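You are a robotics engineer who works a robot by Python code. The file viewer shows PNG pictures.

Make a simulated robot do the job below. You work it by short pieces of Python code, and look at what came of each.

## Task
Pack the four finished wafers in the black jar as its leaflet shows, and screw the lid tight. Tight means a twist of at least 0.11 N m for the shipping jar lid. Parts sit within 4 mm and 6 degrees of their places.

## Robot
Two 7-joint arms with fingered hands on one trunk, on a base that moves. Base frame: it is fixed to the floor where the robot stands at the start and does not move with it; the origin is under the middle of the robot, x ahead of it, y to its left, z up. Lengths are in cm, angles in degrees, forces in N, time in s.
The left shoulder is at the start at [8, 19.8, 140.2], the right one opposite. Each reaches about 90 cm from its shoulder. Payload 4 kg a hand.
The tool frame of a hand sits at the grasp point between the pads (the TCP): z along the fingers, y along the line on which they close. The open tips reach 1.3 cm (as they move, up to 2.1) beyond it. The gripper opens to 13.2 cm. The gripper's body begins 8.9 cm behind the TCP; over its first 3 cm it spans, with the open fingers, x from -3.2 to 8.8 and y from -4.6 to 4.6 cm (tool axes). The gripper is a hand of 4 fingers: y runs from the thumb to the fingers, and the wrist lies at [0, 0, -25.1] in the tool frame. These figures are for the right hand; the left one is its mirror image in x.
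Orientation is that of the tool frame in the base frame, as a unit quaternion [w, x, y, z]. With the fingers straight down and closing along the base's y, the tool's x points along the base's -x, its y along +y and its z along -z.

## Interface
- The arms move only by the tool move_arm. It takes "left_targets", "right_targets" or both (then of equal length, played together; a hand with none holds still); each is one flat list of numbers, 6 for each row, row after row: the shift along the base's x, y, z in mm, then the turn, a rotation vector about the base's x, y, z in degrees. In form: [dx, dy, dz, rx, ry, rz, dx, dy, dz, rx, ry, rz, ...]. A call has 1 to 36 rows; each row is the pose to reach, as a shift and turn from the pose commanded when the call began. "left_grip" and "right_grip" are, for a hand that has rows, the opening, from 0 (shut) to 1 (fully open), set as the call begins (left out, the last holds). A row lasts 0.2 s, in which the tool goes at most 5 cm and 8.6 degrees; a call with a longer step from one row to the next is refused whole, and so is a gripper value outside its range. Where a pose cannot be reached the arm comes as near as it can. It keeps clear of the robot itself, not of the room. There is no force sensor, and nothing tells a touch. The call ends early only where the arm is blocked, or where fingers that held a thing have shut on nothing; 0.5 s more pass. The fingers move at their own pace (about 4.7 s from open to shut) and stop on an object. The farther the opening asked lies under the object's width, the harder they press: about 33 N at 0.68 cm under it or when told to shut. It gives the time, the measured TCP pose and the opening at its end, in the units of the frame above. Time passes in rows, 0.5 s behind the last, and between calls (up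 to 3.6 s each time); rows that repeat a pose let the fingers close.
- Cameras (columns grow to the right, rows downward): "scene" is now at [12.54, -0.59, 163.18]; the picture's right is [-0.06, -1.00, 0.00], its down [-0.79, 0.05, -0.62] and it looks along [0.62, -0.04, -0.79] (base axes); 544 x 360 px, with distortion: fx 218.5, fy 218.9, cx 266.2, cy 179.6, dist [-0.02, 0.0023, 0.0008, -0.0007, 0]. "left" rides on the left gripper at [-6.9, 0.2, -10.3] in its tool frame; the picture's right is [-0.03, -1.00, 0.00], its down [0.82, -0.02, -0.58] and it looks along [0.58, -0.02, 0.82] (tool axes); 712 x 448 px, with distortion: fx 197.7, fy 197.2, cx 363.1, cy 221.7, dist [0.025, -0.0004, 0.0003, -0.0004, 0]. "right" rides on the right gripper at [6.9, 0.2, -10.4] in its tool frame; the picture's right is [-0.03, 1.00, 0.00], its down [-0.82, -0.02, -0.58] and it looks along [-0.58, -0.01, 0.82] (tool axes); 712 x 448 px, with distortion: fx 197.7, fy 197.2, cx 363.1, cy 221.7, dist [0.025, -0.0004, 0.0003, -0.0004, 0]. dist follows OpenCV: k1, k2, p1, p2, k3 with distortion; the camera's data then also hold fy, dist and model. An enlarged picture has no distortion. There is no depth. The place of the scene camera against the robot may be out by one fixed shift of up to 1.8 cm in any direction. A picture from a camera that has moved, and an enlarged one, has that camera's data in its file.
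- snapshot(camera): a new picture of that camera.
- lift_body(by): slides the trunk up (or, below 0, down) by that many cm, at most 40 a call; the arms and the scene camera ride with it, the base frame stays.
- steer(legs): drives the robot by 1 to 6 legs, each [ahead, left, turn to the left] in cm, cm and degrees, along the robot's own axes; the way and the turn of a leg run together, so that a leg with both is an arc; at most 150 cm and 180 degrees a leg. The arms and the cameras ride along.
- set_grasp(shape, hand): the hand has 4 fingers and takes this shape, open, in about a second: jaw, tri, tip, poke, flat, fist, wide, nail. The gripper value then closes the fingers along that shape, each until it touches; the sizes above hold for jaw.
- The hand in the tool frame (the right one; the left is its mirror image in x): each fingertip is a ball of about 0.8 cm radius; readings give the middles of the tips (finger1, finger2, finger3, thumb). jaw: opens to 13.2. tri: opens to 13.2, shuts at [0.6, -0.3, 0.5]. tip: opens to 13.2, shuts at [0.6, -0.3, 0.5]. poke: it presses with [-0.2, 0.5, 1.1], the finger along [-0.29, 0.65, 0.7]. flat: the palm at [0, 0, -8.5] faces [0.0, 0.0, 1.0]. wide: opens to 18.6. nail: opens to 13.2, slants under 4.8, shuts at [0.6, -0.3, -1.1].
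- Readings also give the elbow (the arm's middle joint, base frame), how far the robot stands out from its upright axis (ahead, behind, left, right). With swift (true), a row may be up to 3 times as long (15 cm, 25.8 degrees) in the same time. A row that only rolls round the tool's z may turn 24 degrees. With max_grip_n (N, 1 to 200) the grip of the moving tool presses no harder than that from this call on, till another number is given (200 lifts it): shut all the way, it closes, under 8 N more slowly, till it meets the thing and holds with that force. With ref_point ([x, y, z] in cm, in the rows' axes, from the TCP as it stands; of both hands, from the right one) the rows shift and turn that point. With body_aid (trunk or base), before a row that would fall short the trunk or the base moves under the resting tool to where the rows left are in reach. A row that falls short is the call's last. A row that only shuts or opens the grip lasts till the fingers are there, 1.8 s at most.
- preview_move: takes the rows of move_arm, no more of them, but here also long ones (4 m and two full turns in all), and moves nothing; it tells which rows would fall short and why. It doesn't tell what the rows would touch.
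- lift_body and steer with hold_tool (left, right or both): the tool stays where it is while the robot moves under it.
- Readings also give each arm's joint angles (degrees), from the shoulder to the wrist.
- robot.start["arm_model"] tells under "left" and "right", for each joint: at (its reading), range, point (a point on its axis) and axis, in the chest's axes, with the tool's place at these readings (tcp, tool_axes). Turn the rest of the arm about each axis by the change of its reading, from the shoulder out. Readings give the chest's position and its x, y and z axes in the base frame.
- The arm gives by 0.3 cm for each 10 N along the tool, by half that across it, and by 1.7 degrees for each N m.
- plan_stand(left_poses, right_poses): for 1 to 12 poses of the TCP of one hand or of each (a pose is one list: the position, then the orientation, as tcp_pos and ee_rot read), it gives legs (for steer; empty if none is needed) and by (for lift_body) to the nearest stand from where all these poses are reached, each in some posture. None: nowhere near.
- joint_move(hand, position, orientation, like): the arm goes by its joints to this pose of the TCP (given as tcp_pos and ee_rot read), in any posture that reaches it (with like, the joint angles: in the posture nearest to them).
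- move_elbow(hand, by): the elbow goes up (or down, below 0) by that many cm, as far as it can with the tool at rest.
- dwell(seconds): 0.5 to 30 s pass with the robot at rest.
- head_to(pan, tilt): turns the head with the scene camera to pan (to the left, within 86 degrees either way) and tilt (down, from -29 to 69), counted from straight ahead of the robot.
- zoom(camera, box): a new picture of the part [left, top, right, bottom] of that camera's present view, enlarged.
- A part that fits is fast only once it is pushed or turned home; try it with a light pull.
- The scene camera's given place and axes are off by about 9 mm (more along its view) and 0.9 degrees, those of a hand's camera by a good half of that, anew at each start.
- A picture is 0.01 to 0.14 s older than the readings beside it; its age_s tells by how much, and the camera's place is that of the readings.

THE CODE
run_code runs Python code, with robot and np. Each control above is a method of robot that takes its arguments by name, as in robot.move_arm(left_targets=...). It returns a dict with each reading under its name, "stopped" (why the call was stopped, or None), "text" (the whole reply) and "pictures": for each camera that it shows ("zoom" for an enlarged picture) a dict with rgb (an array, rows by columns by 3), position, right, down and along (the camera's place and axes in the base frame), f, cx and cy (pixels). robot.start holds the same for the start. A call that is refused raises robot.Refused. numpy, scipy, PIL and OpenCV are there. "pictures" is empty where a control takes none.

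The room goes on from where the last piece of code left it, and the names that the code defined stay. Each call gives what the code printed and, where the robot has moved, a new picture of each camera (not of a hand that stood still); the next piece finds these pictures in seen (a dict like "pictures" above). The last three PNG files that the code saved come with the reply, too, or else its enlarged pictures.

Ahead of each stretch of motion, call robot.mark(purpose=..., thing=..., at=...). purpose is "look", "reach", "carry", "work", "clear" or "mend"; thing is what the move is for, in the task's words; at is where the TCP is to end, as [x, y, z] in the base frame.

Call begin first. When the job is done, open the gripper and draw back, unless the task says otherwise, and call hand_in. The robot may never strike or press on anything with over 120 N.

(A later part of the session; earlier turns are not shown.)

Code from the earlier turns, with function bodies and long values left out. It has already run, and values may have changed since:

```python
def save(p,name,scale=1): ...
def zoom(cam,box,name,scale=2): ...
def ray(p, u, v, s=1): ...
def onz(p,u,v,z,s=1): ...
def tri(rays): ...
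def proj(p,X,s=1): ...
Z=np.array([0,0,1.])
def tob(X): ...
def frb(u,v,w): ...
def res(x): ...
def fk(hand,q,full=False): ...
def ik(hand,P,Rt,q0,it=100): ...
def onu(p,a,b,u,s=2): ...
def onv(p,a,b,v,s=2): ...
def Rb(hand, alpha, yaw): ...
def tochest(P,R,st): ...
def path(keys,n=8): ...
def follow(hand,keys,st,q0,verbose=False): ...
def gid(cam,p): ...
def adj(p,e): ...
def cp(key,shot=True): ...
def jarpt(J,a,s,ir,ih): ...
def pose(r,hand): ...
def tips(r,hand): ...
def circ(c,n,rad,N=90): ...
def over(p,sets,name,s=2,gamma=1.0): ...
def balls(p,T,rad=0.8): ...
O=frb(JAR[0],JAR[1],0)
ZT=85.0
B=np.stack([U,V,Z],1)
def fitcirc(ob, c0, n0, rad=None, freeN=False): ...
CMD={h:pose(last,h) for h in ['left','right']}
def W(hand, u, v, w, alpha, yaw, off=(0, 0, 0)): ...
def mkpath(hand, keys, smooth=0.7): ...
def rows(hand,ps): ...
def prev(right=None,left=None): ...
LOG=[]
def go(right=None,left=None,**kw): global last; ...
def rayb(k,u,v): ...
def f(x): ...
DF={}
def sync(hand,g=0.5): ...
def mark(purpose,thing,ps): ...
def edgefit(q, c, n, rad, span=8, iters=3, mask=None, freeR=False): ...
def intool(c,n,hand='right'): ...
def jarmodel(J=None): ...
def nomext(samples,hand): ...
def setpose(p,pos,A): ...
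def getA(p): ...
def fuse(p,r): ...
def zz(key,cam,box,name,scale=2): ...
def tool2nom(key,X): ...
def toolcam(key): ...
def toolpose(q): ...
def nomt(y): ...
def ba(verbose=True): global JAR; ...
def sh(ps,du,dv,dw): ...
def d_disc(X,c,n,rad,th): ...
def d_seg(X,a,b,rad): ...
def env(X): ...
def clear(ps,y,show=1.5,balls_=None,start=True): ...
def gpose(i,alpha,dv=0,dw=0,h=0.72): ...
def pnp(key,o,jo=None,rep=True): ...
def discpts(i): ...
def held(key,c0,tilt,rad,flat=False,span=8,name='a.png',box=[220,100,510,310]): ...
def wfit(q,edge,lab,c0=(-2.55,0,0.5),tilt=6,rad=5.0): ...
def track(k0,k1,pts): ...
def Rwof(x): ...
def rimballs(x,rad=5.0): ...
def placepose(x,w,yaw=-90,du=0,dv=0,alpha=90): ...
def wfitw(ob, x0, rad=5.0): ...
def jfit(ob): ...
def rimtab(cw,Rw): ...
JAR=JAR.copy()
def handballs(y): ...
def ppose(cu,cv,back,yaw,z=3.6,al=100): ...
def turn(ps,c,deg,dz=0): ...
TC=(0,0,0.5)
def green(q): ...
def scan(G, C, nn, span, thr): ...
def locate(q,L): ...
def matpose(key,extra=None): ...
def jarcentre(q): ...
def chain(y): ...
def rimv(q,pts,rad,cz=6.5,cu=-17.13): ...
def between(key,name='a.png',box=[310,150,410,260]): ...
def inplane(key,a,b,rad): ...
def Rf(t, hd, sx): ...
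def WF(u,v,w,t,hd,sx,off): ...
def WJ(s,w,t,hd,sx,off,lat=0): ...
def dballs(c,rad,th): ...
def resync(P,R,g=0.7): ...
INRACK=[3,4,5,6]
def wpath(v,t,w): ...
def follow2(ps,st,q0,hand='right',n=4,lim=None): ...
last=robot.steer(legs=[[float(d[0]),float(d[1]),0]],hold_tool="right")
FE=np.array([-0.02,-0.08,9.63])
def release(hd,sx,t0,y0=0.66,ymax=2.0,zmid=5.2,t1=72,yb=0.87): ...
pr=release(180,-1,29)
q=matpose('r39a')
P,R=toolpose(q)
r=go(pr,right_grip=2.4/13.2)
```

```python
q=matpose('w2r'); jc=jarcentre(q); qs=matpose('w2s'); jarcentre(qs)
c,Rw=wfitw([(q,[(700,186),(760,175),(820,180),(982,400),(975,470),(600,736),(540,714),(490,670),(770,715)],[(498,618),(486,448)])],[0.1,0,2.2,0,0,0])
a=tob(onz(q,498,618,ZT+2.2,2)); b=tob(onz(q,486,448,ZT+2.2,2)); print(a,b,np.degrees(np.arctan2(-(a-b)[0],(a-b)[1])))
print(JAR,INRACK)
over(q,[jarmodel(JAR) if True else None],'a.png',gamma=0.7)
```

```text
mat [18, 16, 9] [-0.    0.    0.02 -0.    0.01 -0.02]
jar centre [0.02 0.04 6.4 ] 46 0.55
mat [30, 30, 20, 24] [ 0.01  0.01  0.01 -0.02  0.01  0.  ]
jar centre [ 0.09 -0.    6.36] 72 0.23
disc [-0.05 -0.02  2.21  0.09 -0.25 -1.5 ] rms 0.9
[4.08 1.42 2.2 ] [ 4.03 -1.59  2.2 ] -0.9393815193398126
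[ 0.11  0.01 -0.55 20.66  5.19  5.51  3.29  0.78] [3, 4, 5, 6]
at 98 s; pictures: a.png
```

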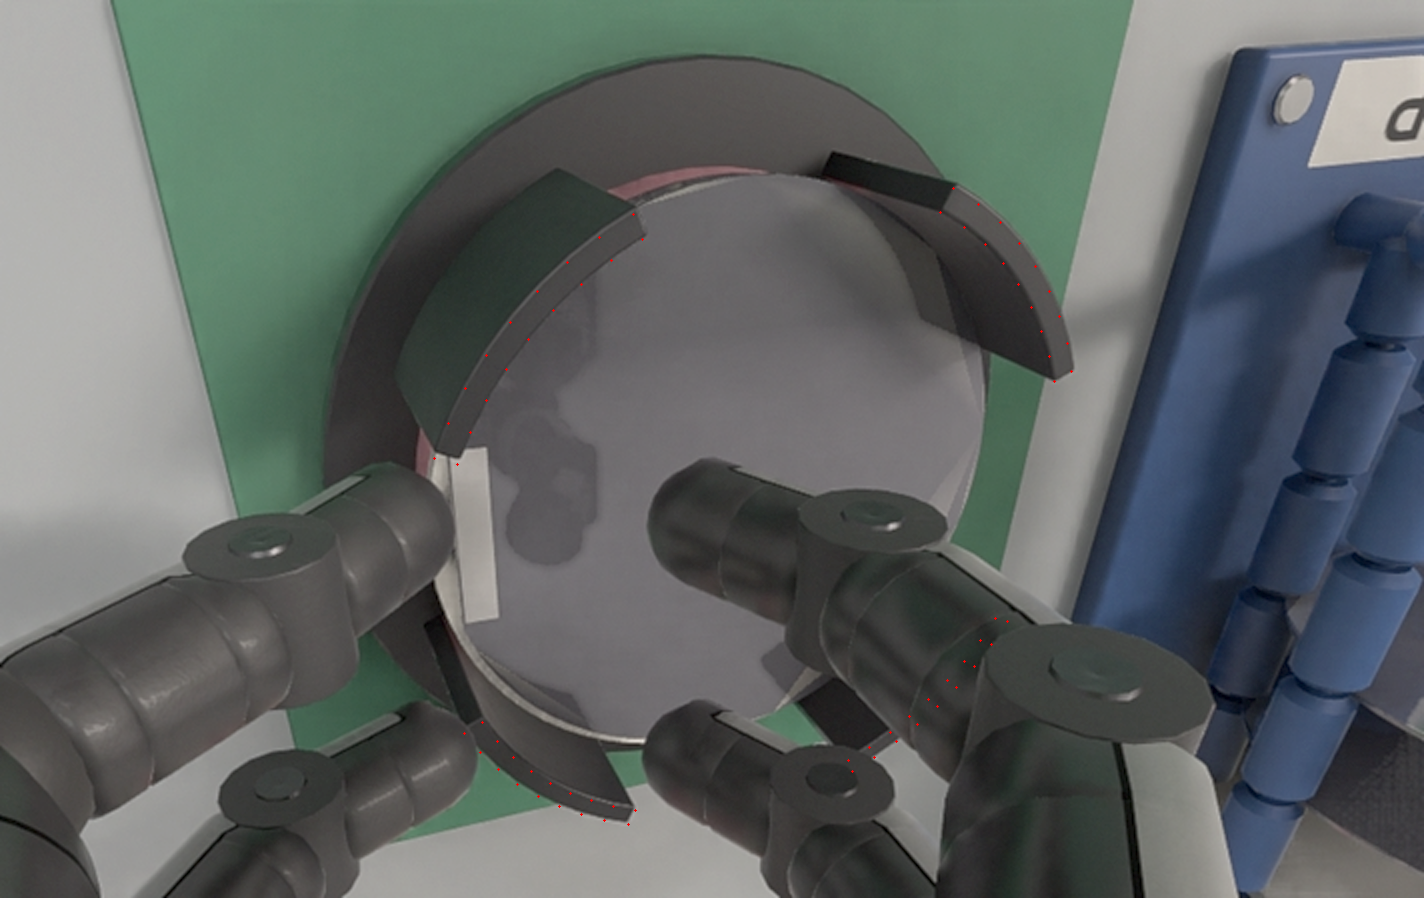

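```python
JAR[:2]=[0.07,0.0]
for i in INRACK: print(i,DF[i])
v=12.85
ps=mkpath('right',[(WF(2.5,0.8,9.5,78,190,-1,TC),2.4),(WF(-8,7.5,14.5,88,245,-1,TC),3.2),(WF(-17.1,v,14.2,90,90,1,TC),2.8),(WF(-17.1,v,12.4,90,90,1,TC),1.0)])
clear(ps,1.3); prev(ps)
print(last['right_joint angles'])
```

```text
3 (array([-17.12,   4.49,   6.52]), 5.0, array([0., 1., 0.]), 0)
4 (array([-17.13,   7.22,   6.52]), 5.0, array([0., 1., 0.]), 0)
5 (array([-17.14,  10.06,   6.42]), 5.0, array([0., 1., 0.]), 0)
6 (array([-17.15,  12.85,   6.42]), 5.0, array([0., 1., 0.]), 0)
clearance {'disc5': (1.01, 18), 'disc6': (0.88, 18), 'post': (0.58, 1)}
18 rows: every row is in reach
right fingertips at the last pose, as now bent (base frame): [[91.1, 10.2, 97.4], [92.5, 13.5, 97.4], [96.2, 11.9, 97.4], [94.8, 8.6, 97.4]]
[43.7, -34.5, 63.1, 70.5, 149.9, 131.6, 26.3]
at 98 s; pictures: scene
```

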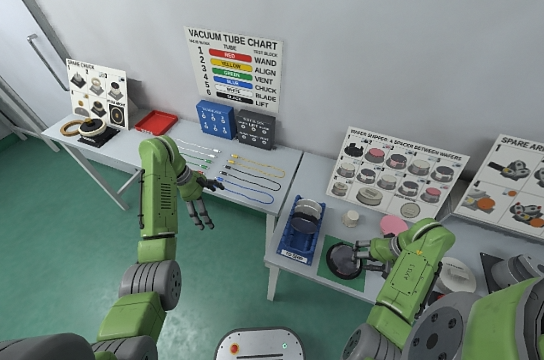

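```python
mark("reach","spacer",[WF(-17.1,v,10.72,90,90,1,TC)]); go(ps,right_grip=0.78/13.2)
between('s2a')
```

```text
18 rows; t 101.9 stopped None
  right bench [-17.2   12.85  12.94] err [-0.1   0.    0.04] [-0.13  0.22 -0.17] w 0.76 
   tips [[1.8, 1.15, 0.45], [-1.78, 1.22, 0.45], [-1.81, -1.15, 0.51], [1.83, -1.16, 0.51]] 
   q [1.1, -1.3, 66.6, 36.9, 134.6, 127.9, -22.9]
at 102 s; pictures: scene, right, a.png
```

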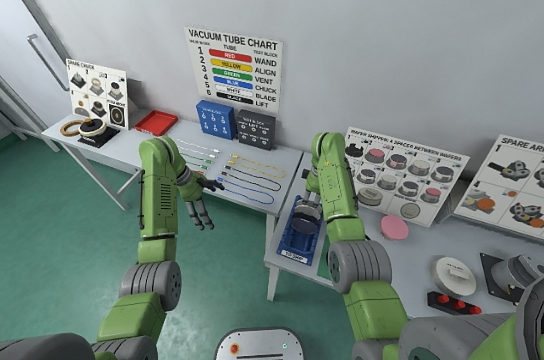

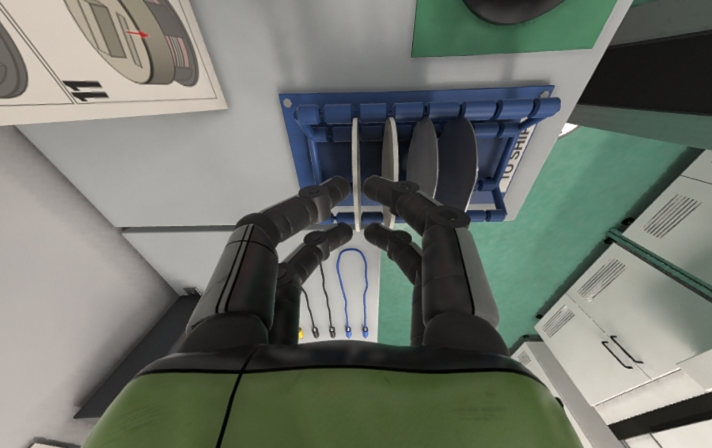

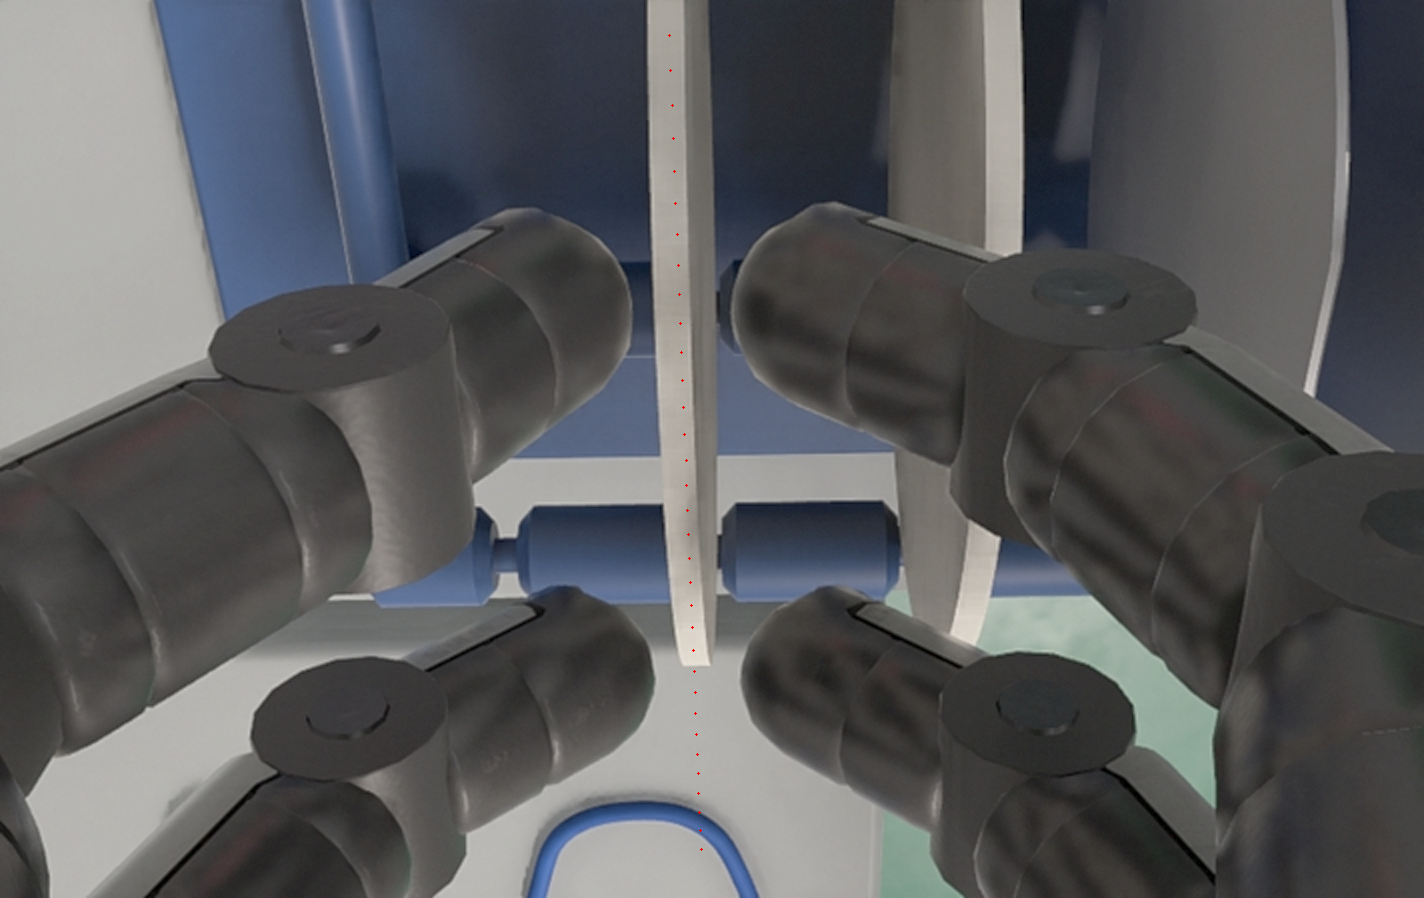

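```python
between('s2b','a.png',[290,105,430,245])
for z in (10.72,10.6):
    clear([WF(-17.1,v+0.06,z,90,90,1,TC)],1.19)
```

```text
clearance {'disc5': (-0.12, 1), 'disc6': (0.18, 1)}
clearance {'disc5': (-0.2, 1), 'disc6': (0.18, 1)}
at 102 s; pictures: a.png
```

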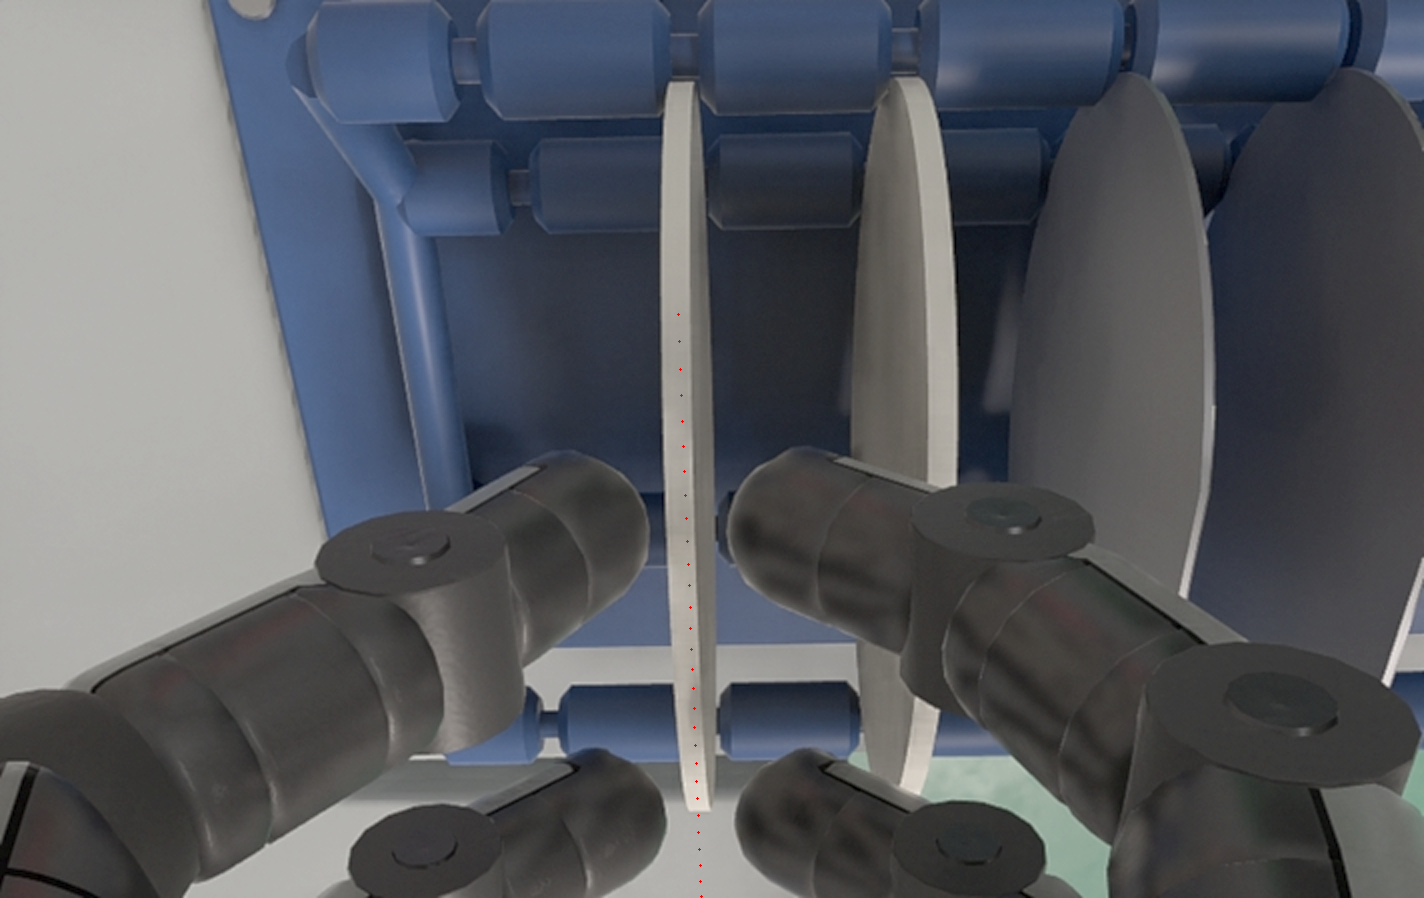

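```python
c=inplane('s2b',(681,81),(699,811),5.0)
P,R=pose(last,'right'); print('centre bench',tob(P+R@c))
c5=inplane('s2b',(905,77),(910,797),5.0)
for r_ in LOG[-16:]:
    P_,R_=pose(r_,'right'); print(r_['time_s'],tob(P_+R_@np.array(TC)),r_['right_gripper_width'])
```

```text
centre in tool x,z [0.04 6.4 ] tangent points [ 5.   -0.17  7.06 -3.89 -0.12  3.32]
centre bench [-17.18  12.84   6.54]
centre in tool x,z [0.   6.74] tangent points [ 4.96  2.72  7.39 -3.96  2.96  3.69]
64.1 [-17.18  15.66  10.76] 0.01
65.4 [-17.35  15.75  12.89] 0.01
69.5 [-0.06 -3.13  9.22] 0.01
71.0 [-0.12 -2.98  6.8 ] 0.01
73.5 [-0.07 -1.21  5.77] 2.06
75.4 [-0.13 -4.01  5.6 ] 2.61
78.4 [-17.09   1.69  11.86] 0.77
79.7 [-17.2    1.59  10.74] 0.77
81.0 [-17.17   1.62  10.76] 0.0
82.2 [-17.26   1.77  12.95] 0.0
85.1 [-4.04 -1.27 16.45] 0.0
90.4 [ 2.58 -0.52 13.46] 0.0
94.0 [ 3.34 -0.04  9.01] 0.0
95.5 [ 3.17 -0.06  6.64] 0.0
98.0 [ 3.97 -0.06  5.71] 2.39
101.9 [-17.2   12.85  12.44] 0.76
at 102 s; pictures: none, as the robot has not moved
```

```python
v=12.98
g=WF(-17.1,v,10.72,90,90,1,TC)
ps=[WF(-17.1,v-0.04,12.0,90,90,1,TC),WF(-17.1,v,11.4,90,90,1,TC),WF(-17.1,v,10.95,90,90,1,TC),g]
go(ps)
go([g]*3,right_grip=0,max_grip_n=10)
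mark("carry","spacer",[WJ(4.82,2.28,30,90,1,(0.1,0.29,9.58))])
go([WF(-17.1,v,z,90,90,1,TC) for z in (11.2,12.0,12.85)])
between('s2c','a.png',[280,90,440,260])
```

```text
4 rows; t 103.2 stopped None
  right bench [-17.24  13.02  11.28] err [-0.14  0.04  0.06] [-0.29  0.19 -0.17] w 0.76 
   tips [[1.8, 1.15, 0.45], [-1.78, 1.22, 0.45], [-1.81, -1.15, 0.51], [1.83, -1.16, 0.51]] 
   q [1.2, -0.2, 63.2, 37.3, 136.5, 124.8, -21.0]
3 rows; t 104.5 stopped None
  right bench [-17.24  12.97  11.25] err [-0.14 -0.01  0.03] [-0.13  0.22 -0.17] w 0.01 
   tips [[1.79, 0.68, 0.48], [-1.85, 0.7, 0.54], [-1.83, -0.61, 0.5], [1.8, -0.58, 0.47]] 
   q [1.2, -0.3, 63.2, 37.4, 136.6, 124.7, -20.9]
3 rows; t 105.6 stopped None
  right bench [-17.22  12.93  13.42] err [-0.12 -0.05  0.07] [-0.22  0.28 -0.17] w 0.01 
   tips [[1.79, 0.68, 0.48], [-1.76, 0.8, 0.42], [-1.83, -0.61, 0.5], [1.8, -0.58, 0.47]] 
   q [1.2, -0.8, 66.7, 36.9, 134.2, 128.6, -23.3]
at 106 s; pictures: scene, right, a.png
```

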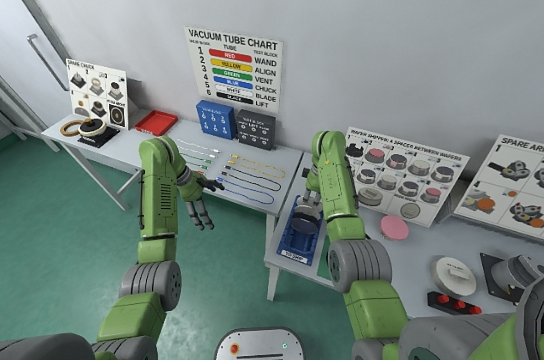

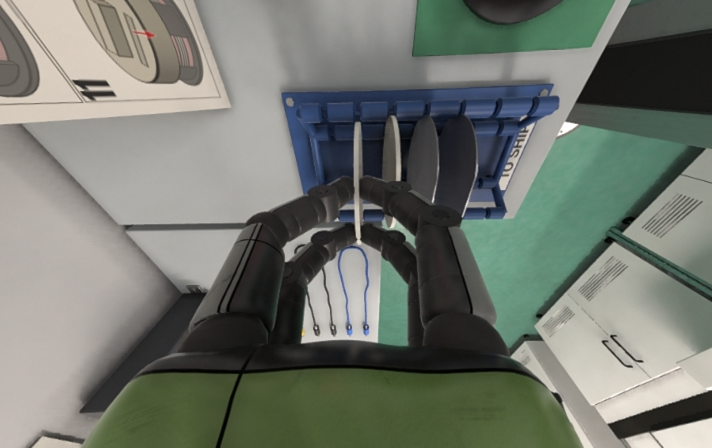

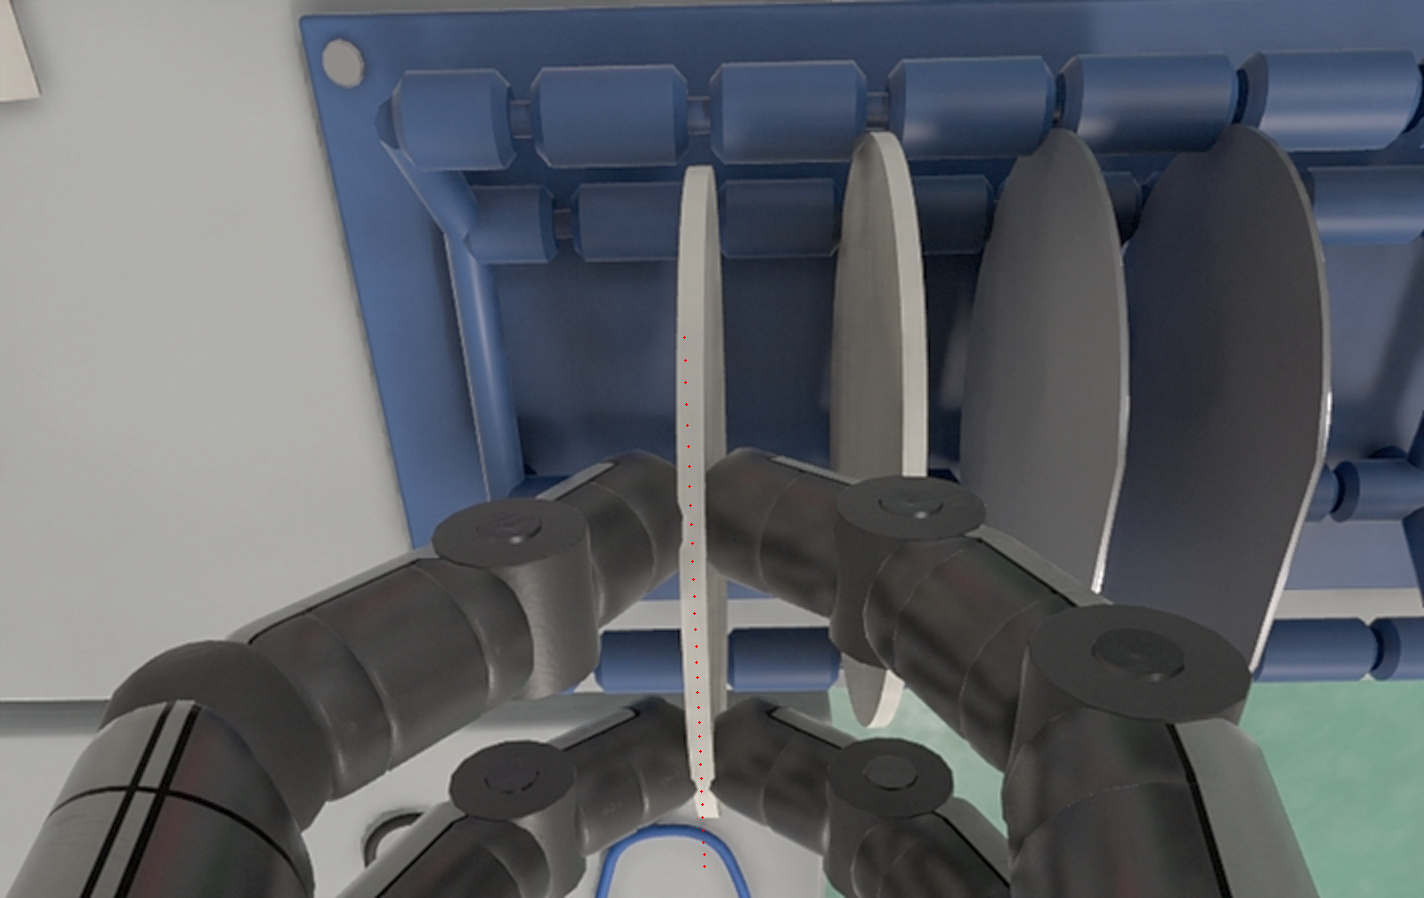

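```python
DC=inplane('s2c',(699,166),(708,817),5.0)
INRACK=[3,4,5]
FE=np.array([DC[0]*1.0,0.29,DC[2]+5.0])
def spath(v,t,w):
    return mkpath('right',[(WF(-17.1,v,17.2,90,90,1,TC),1.6),(WF(-5,v-2.5,17.5,80,90,1,TC),2.8),(WF(-0.5,-1.5,12.5,t+7,90,1,TC),2.8),(WJ(4.7,w,t,90,1,FE),1.5)])
ps=spath(v,30,4.3); print(len(ps)); clear(ps,0.7); clear(ps,0.7,balls_=dballs(DC,5.0,0.3)); prev(ps)
```

```text
centre in tool x,z [0.01 4.64] tangent points [ 4.95  0.07  5.38 -3.72  0.05  1.3 ]
18
clearance {}
clearance {'rail': (0.47, 1), 'post': (0.72, 18)}
18 rows: right hand would fall short: row 13, 14, 15, 16, 17, 18 (row 13: the arm would meet the robot's body; short by 2.6 cm and 8.0 degrees; no clear posture reaches the last pose from here; it does with the base 10.0 cm ahead and 0.0 to the left; it does with the tool turned by [-6.0, -14.0, 0.0] degrees about the base axes; with body_aid the robot looks for a place from which the rows are in reach)
right fingertips at the last pose, as now bent (base frame): [[71.2, 0.2, 93.5], [72.5, 3.6, 93.5], [73.2, 3.2, 94.7], [71.8, -0.1, 94.7]]
at 106 s; pictures: scene
```

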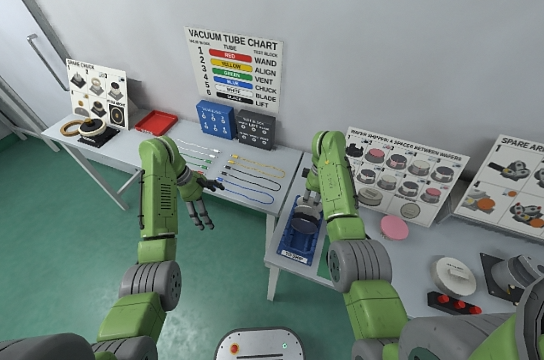

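```python
FE=np.array([0.01,-0.1,9.64])
def wpath(v,t,w):
    return mkpath('right',[(WF(-17.1,v,17.2,90,90,1,TC),1.7),(WF(-8,v*0.55,17.4,82,245,-1,TC),2.9),(WF(2.5,0,13,t+6,186,-1,TC),2.8),(WJ(4.7,w,t,180,-1,FE),1.5)])
ps=wpath(v,29,4.3); clear(ps,0.7); clear(ps,0.7,balls_=dballs(DC,5.0,0.3),show=3); prev(ps)
```

```text
clearance {}
clearance {'disc3': (2.64, 10), 'disc4': (0.79, 8), 'disc5': (-0.29, 7), 'rail': (0.47, 1), 'post': (0.63, 22)}
22 rows: every row is in reach
right fingertips at the last pose, as now bent (base frame): [[72.2, -1.5, 94.4], [75.5, -3.0, 94.6], [75.3, -3.5, 93.3], [72.0, -2.0, 93.3]]
at 106 s; pictures: scene
```

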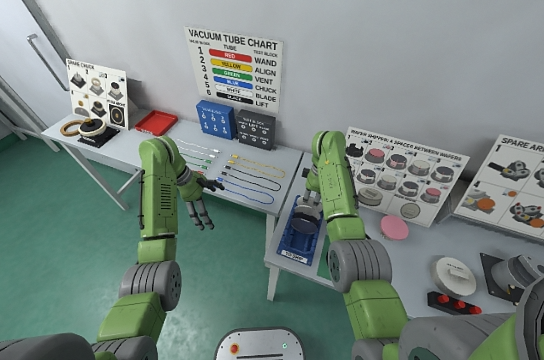

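```python
def spath(v,t,w):
    return mkpath('right',[(WF(-17.1,v+0.1,17.2,90,90,1,TC),1.7),(WF(-7,v-0.3,17.6,87,262,-1,TC),2.9),(WF(2.5,0.6,13,t+6,188,-1,TC),2.8),(WJ(4.7,w,t,180,-1,FE),1.5)])
ps=spath(v,29,4.3); clear(ps,0.7); clear(ps,0.7,balls_=dballs(DC,5.0,0.3),show=3); prev(ps)
```

```text
clearance {}
clearance {'disc5': (2.32, 6), 'rail': (0.47, 1), 'post': (0.63, 23)}
23 rows: every row is in reach
right fingertips at the last pose, as now bent (base frame): [[72.2, -1.5, 94.4], [75.5, -3.0, 94.6], [75.3, -3.5, 93.3], [72.0, -2.0, 93.3]]
at 106 s; pictures: scene
```

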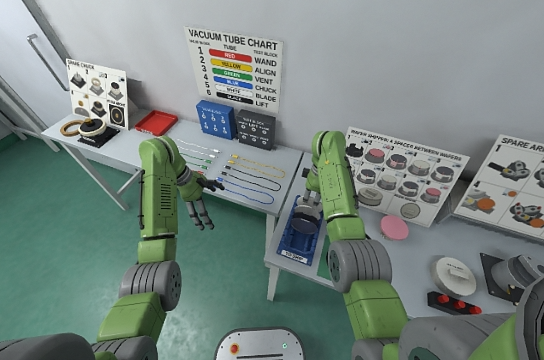

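```python
mark("carry","spacer",[WJ(4.82,2.28,29,180,-1,FE)]); go(ps)
between('s2d','a.png',[270,85,450,265]); zz('s2l','left',[295,225,385,305],'b.png'); zz('s2s','scene',[305,222,380,297],'c.png')
def showheld(ks,kl,yo=0):
    P,R=pose(last,'right'); C=circ(P+R@(DC+[0,yo,0]),R[:,1],5.0)
    print('FE by readings',tob(P+R@FE))
    over(matpose(ks),[C,jarmodel()],'c.png',gamma=0.7); over(cp(kl),[C,jarmodel()],'b.png',gamma=0.7)
showheld('s2s','s2l',0.2)
```

```text
23 rows; t 110.5 stopped None
  right bench [3.72 0.02 9.05] err [-0.03  0.05 -0.01] [ 0.13  0.13 -0.03] w 0.01 
   tips [[1.79, 0.68, 0.48], [-1.76, 0.8, 0.42], [-1.83, -0.61, 0.5], [1.8, -0.58, 0.47]] 
   q [62.7, -16.8, 62.6, 33.7, 161.7, 157.7, -9.2]
FE by readings [-4.67  0.11  4.31]
mat [30, 30, 17, 12] [ 0.01  0.01  0.02 -0.02  0.01 -0.  ]
at 111 s; pictures: scene, right, a.png, c.png, b.png
```

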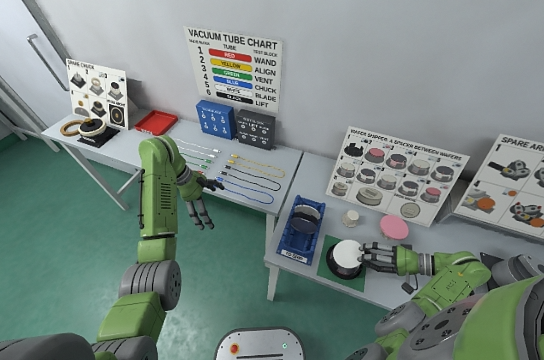

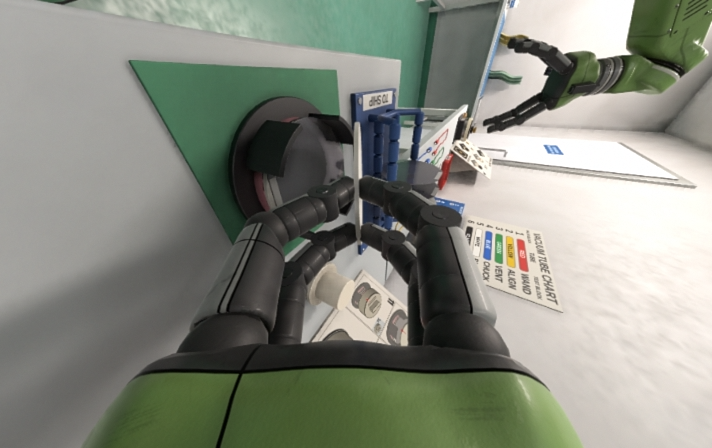

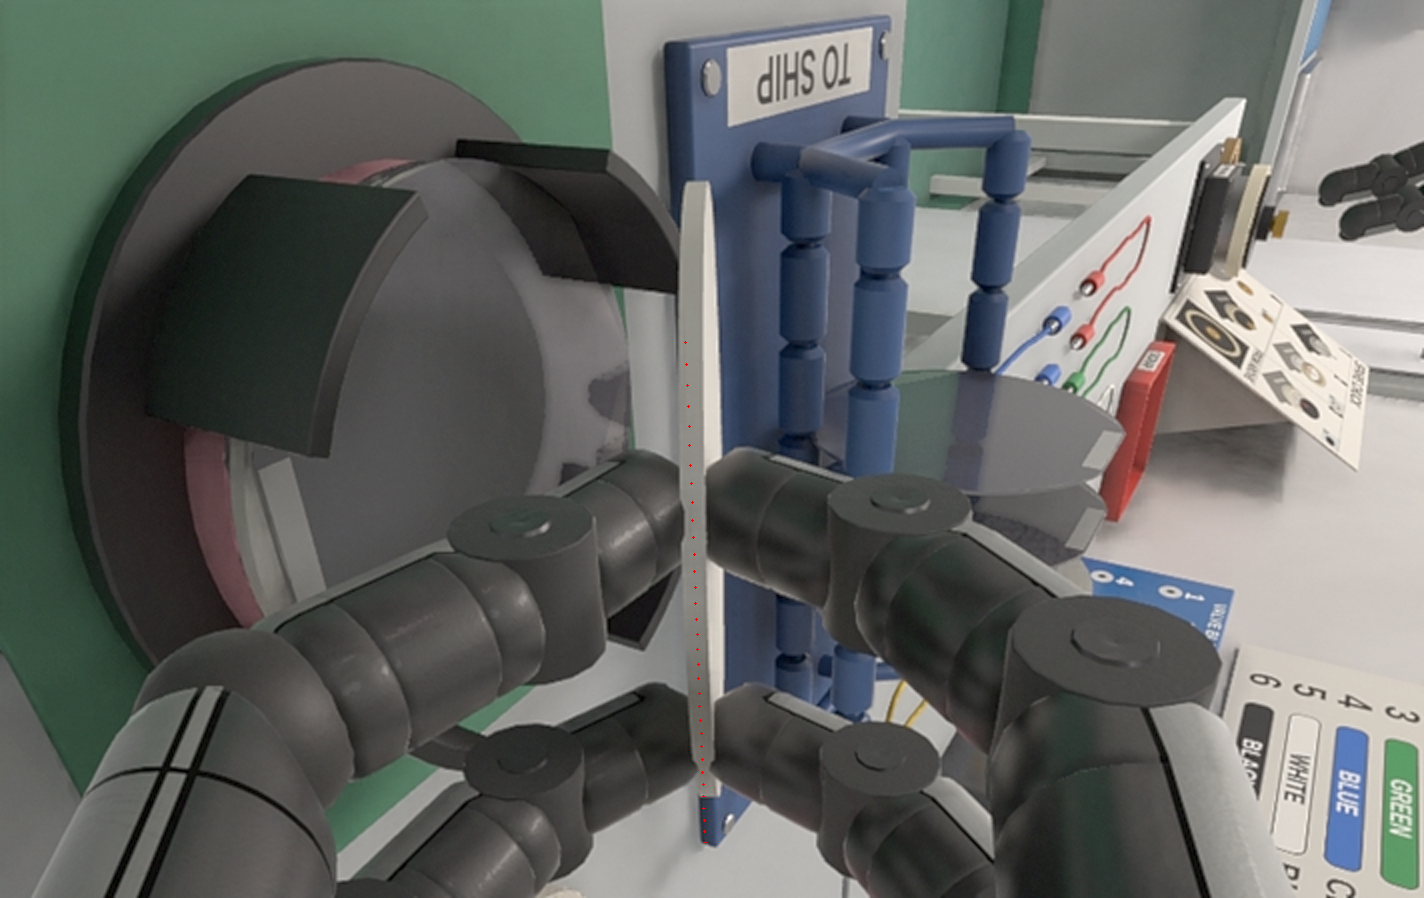

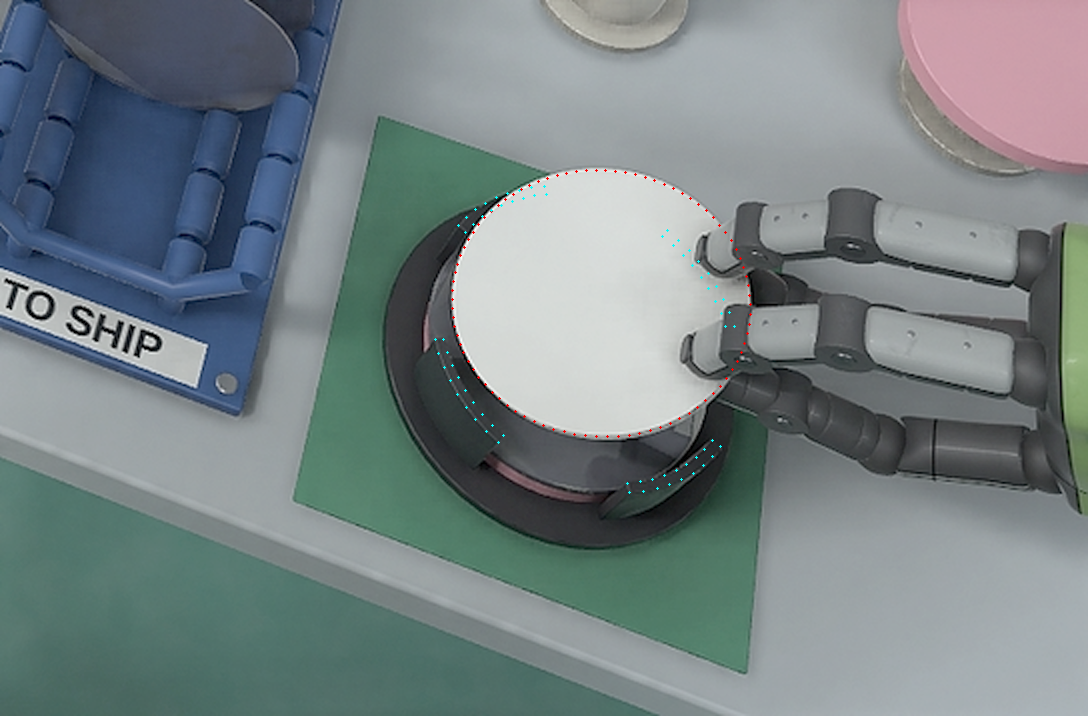

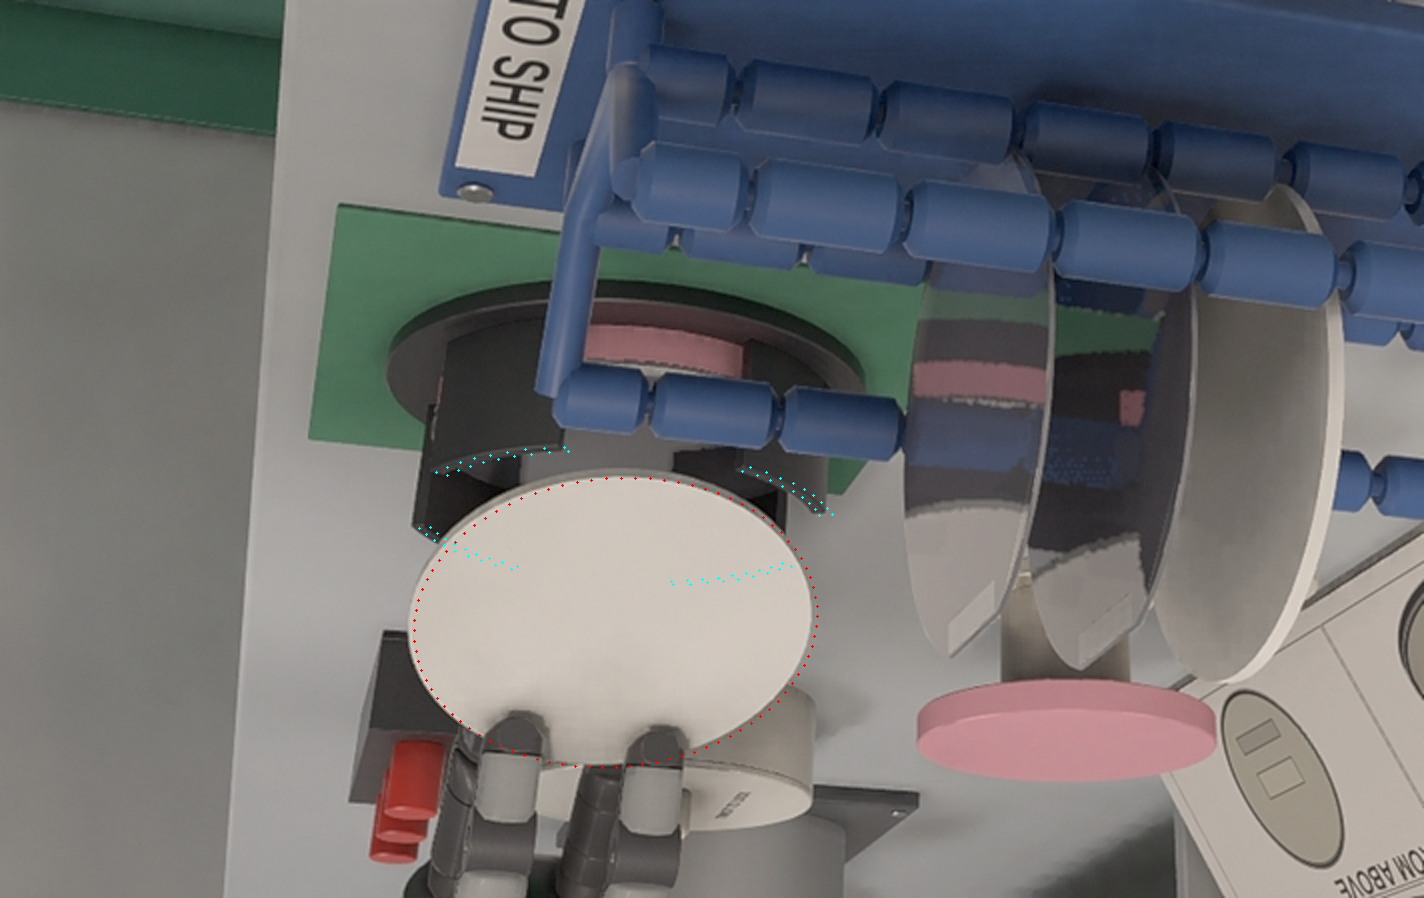

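```python
def lower(s,w,t,lat=0.0):
    return [WJ(np.interp(f,[0,1],[4.7,s]),np.interp(f,[0,1],[4.3,w]),t,180,-1,FE,lat) for f in (0.15,0.42,0.7,0.9,1)]
ps=lower(4.80,2.28,29,0.04); clear(ps,0.7); clear(ps,0.7,balls_=dballs(DC+[0,0.05,0],5.0,0.3),show=3)
go(ps)
zz('s2l','left',[295,225,385,305],'b.png'); zz('s2s','scene',[305,222,380,297],'c.png'); between('s2d','a.png',[270,85,450,265])
showheld('s2s','s2l',0.2)
pr=release(180,-1,29,y0=0.7,yb=0.95); prev(pr)
```

```text
clearance {'post': (0.64, 5)}
clearance {'post': (0.05, 5), 'base': (1.55, 5), 'table': (2.33, 5)}
5 rows; t 111.9 stopped None
  right bench [3.62 0.01 7.04] err [-0.04  0.07 -0.  ] [ 0.26 -0.   -0.08] w 0.01 
   tips [[1.79, 0.68, 0.48], [-1.77, 0.73, 0.37], [-1.83, -0.61, 0.5], [1.8, -0.58, 0.47]] 
   q [62.6, -14.2, 56.8, 35.4, 163.9, 154.4, -7.8]
FE by readings [-4.77  0.11  2.28]
mat [30, 30, 16, 17] [ 0.02  0.02  0.02 -0.03  0.01  0.01]
s [-3.63 -3.7  -3.81 -3.93 -4.06 -4.19 -4.3  -4.65 -5.1  -5.55 -5.9 ] 
z [5.95 5.91 5.83 5.68 5.51 5.34 5.2  5.14 5.1  5.08 5.08] 
clear [0.44 0.57 0.69 0.67 0.67 0.53 0.37 0.27 0.29 0.43 0.63]
11 rows: every row is in reach
right fingertips at the last pose, as now bent (base frame): [[72.0, -1.8, 90.9], [75.3, -3.3, 91.0], [74.8, -4.4, 90.5], [71.5, -3.0, 90.5]]
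at 112 s; pictures: scene, right, a.png, c.png, b.png
```

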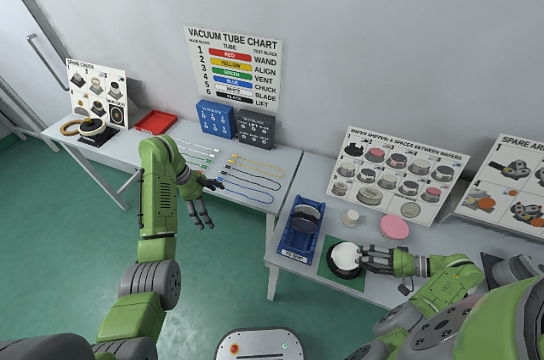

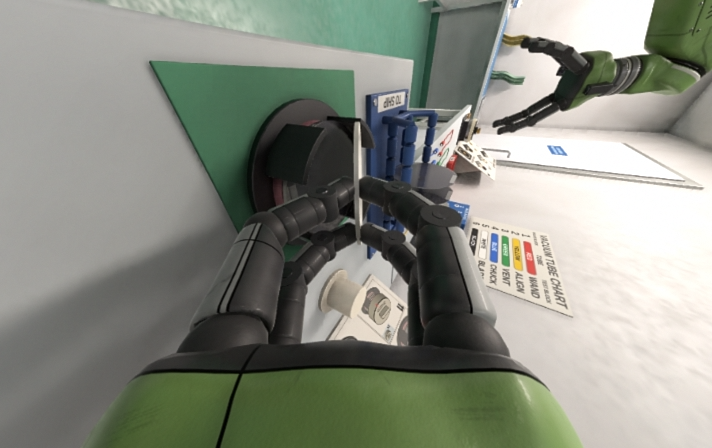

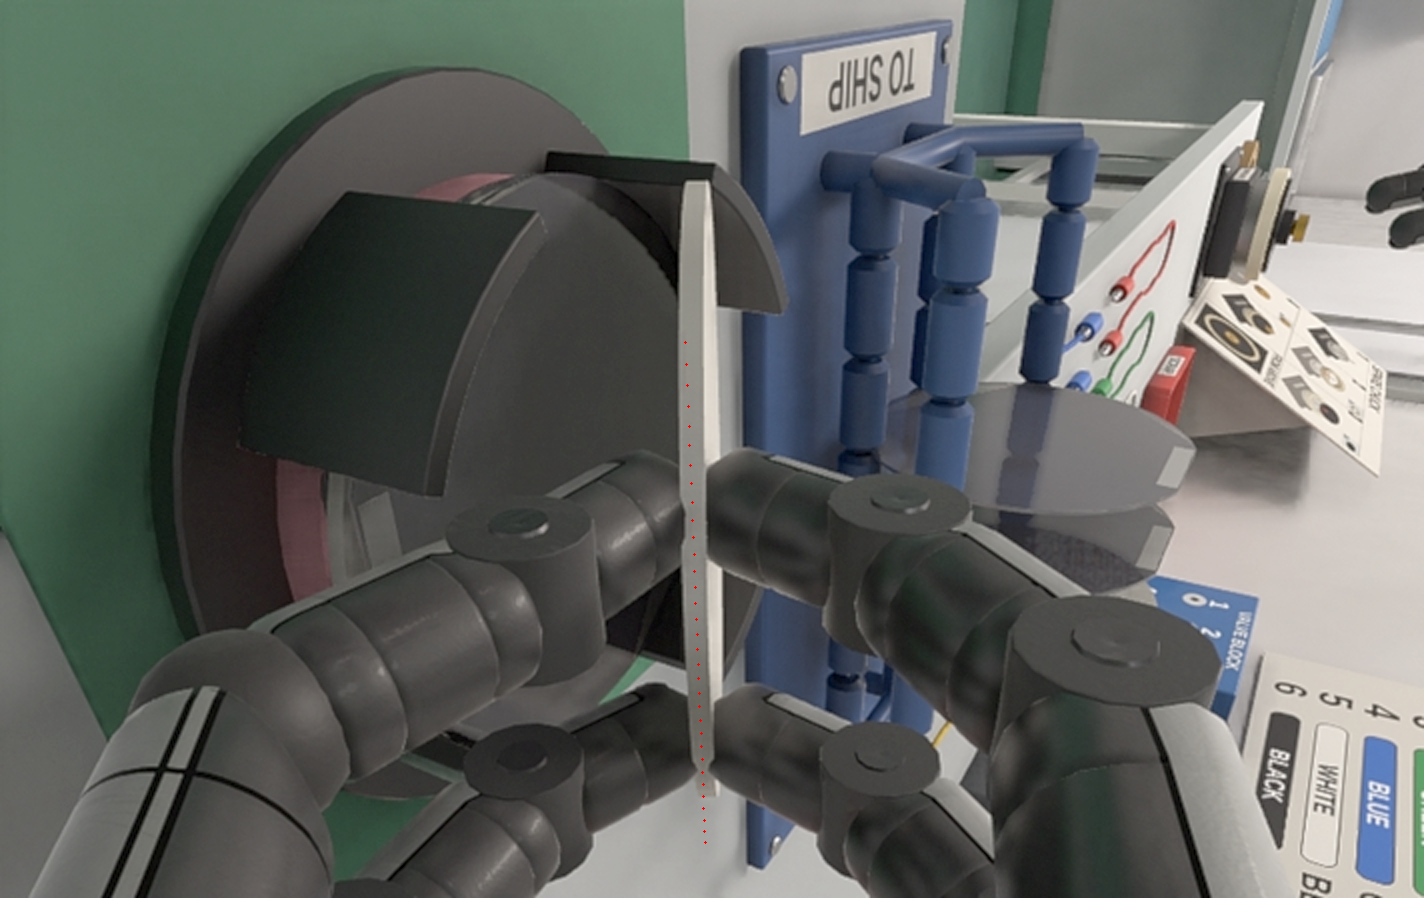

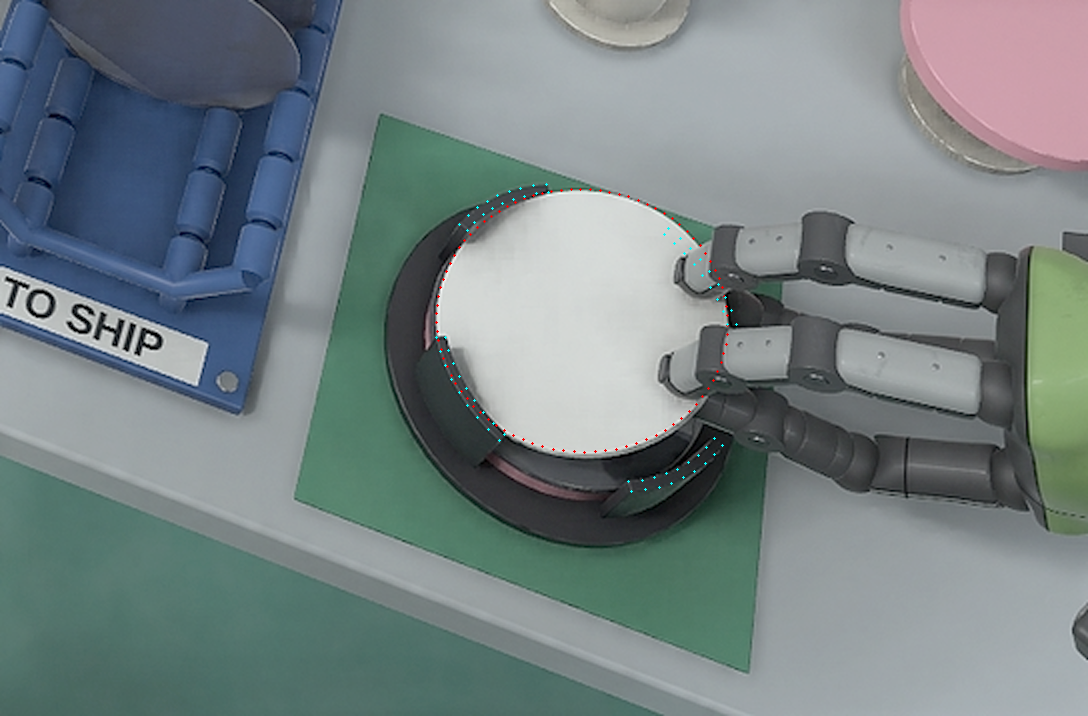

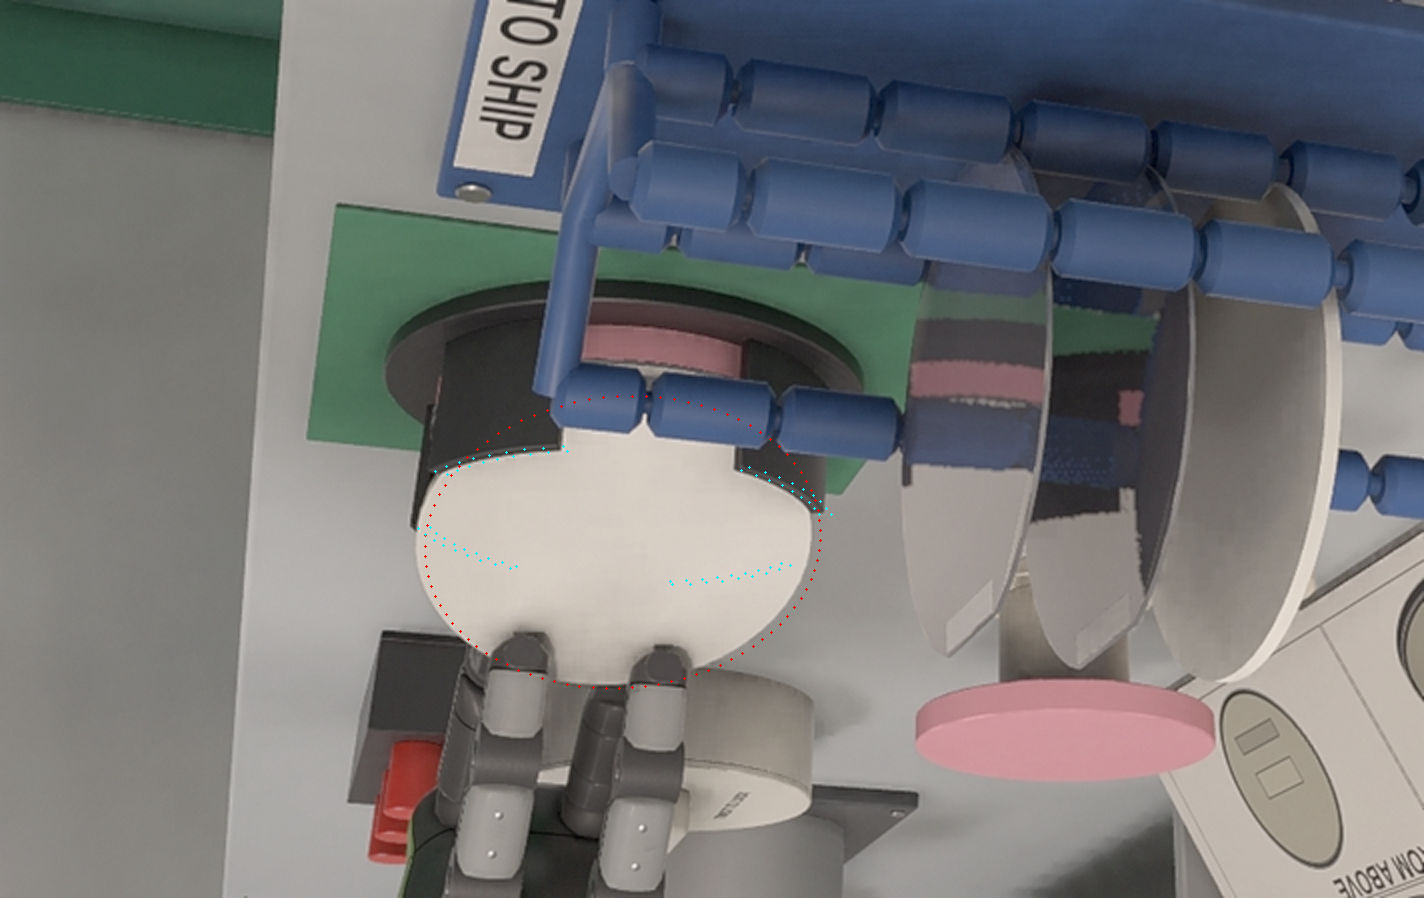

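```python
mark("clear","spacer",pr); go(pr,right_grip=2.4/13.2)
zz('s2r','right',[300,85,475,260],'a.png'); zz('s2s','scene',[305,222,380,297],'c.png')
q=matpose('s2r'); jarcentre(q); qs=matpose('s2s'); jarcentre(qs)
C=circ(frb(JAR[0],JAR[1],2.5),Z,5.0); over(q,[C,jarmodel()],'a.png',gamma=0.7); over(qs,[C,jarmodel()],'c.png',gamma=0.7)
```

```text
11 rows; t 114.5 stopped None
  right bench [ 4.21 -0.09  6.3 ] err [-0.01 -0.02  0.13] [ 0.29 -0.06 -0.07] w 2.51 
   tips [[1.79, 1.98, 0.49], [-1.81, 2.0, 0.48], [-1.81, -1.94, 0.47], [1.74, -2.06, 0.47]] 
   q [43.5, -35.6, 64.7, 70.0, 149.8, 131.3, 26.6]
mat [18, 16, 9] [ 0.02 -0.04  0.05  0.01  0.02  0.01]
jar centre [-0.    0.03  6.4 ] 42 0.65
mat [30, 30, 19, 25] [ 0.01  0.01  0.01 -0.02  0.01  0.  ]
jar centre [ 0.07 -0.01  6.36] 72 0.23
at 115 s; pictures: scene, right, a.png, c.png
```

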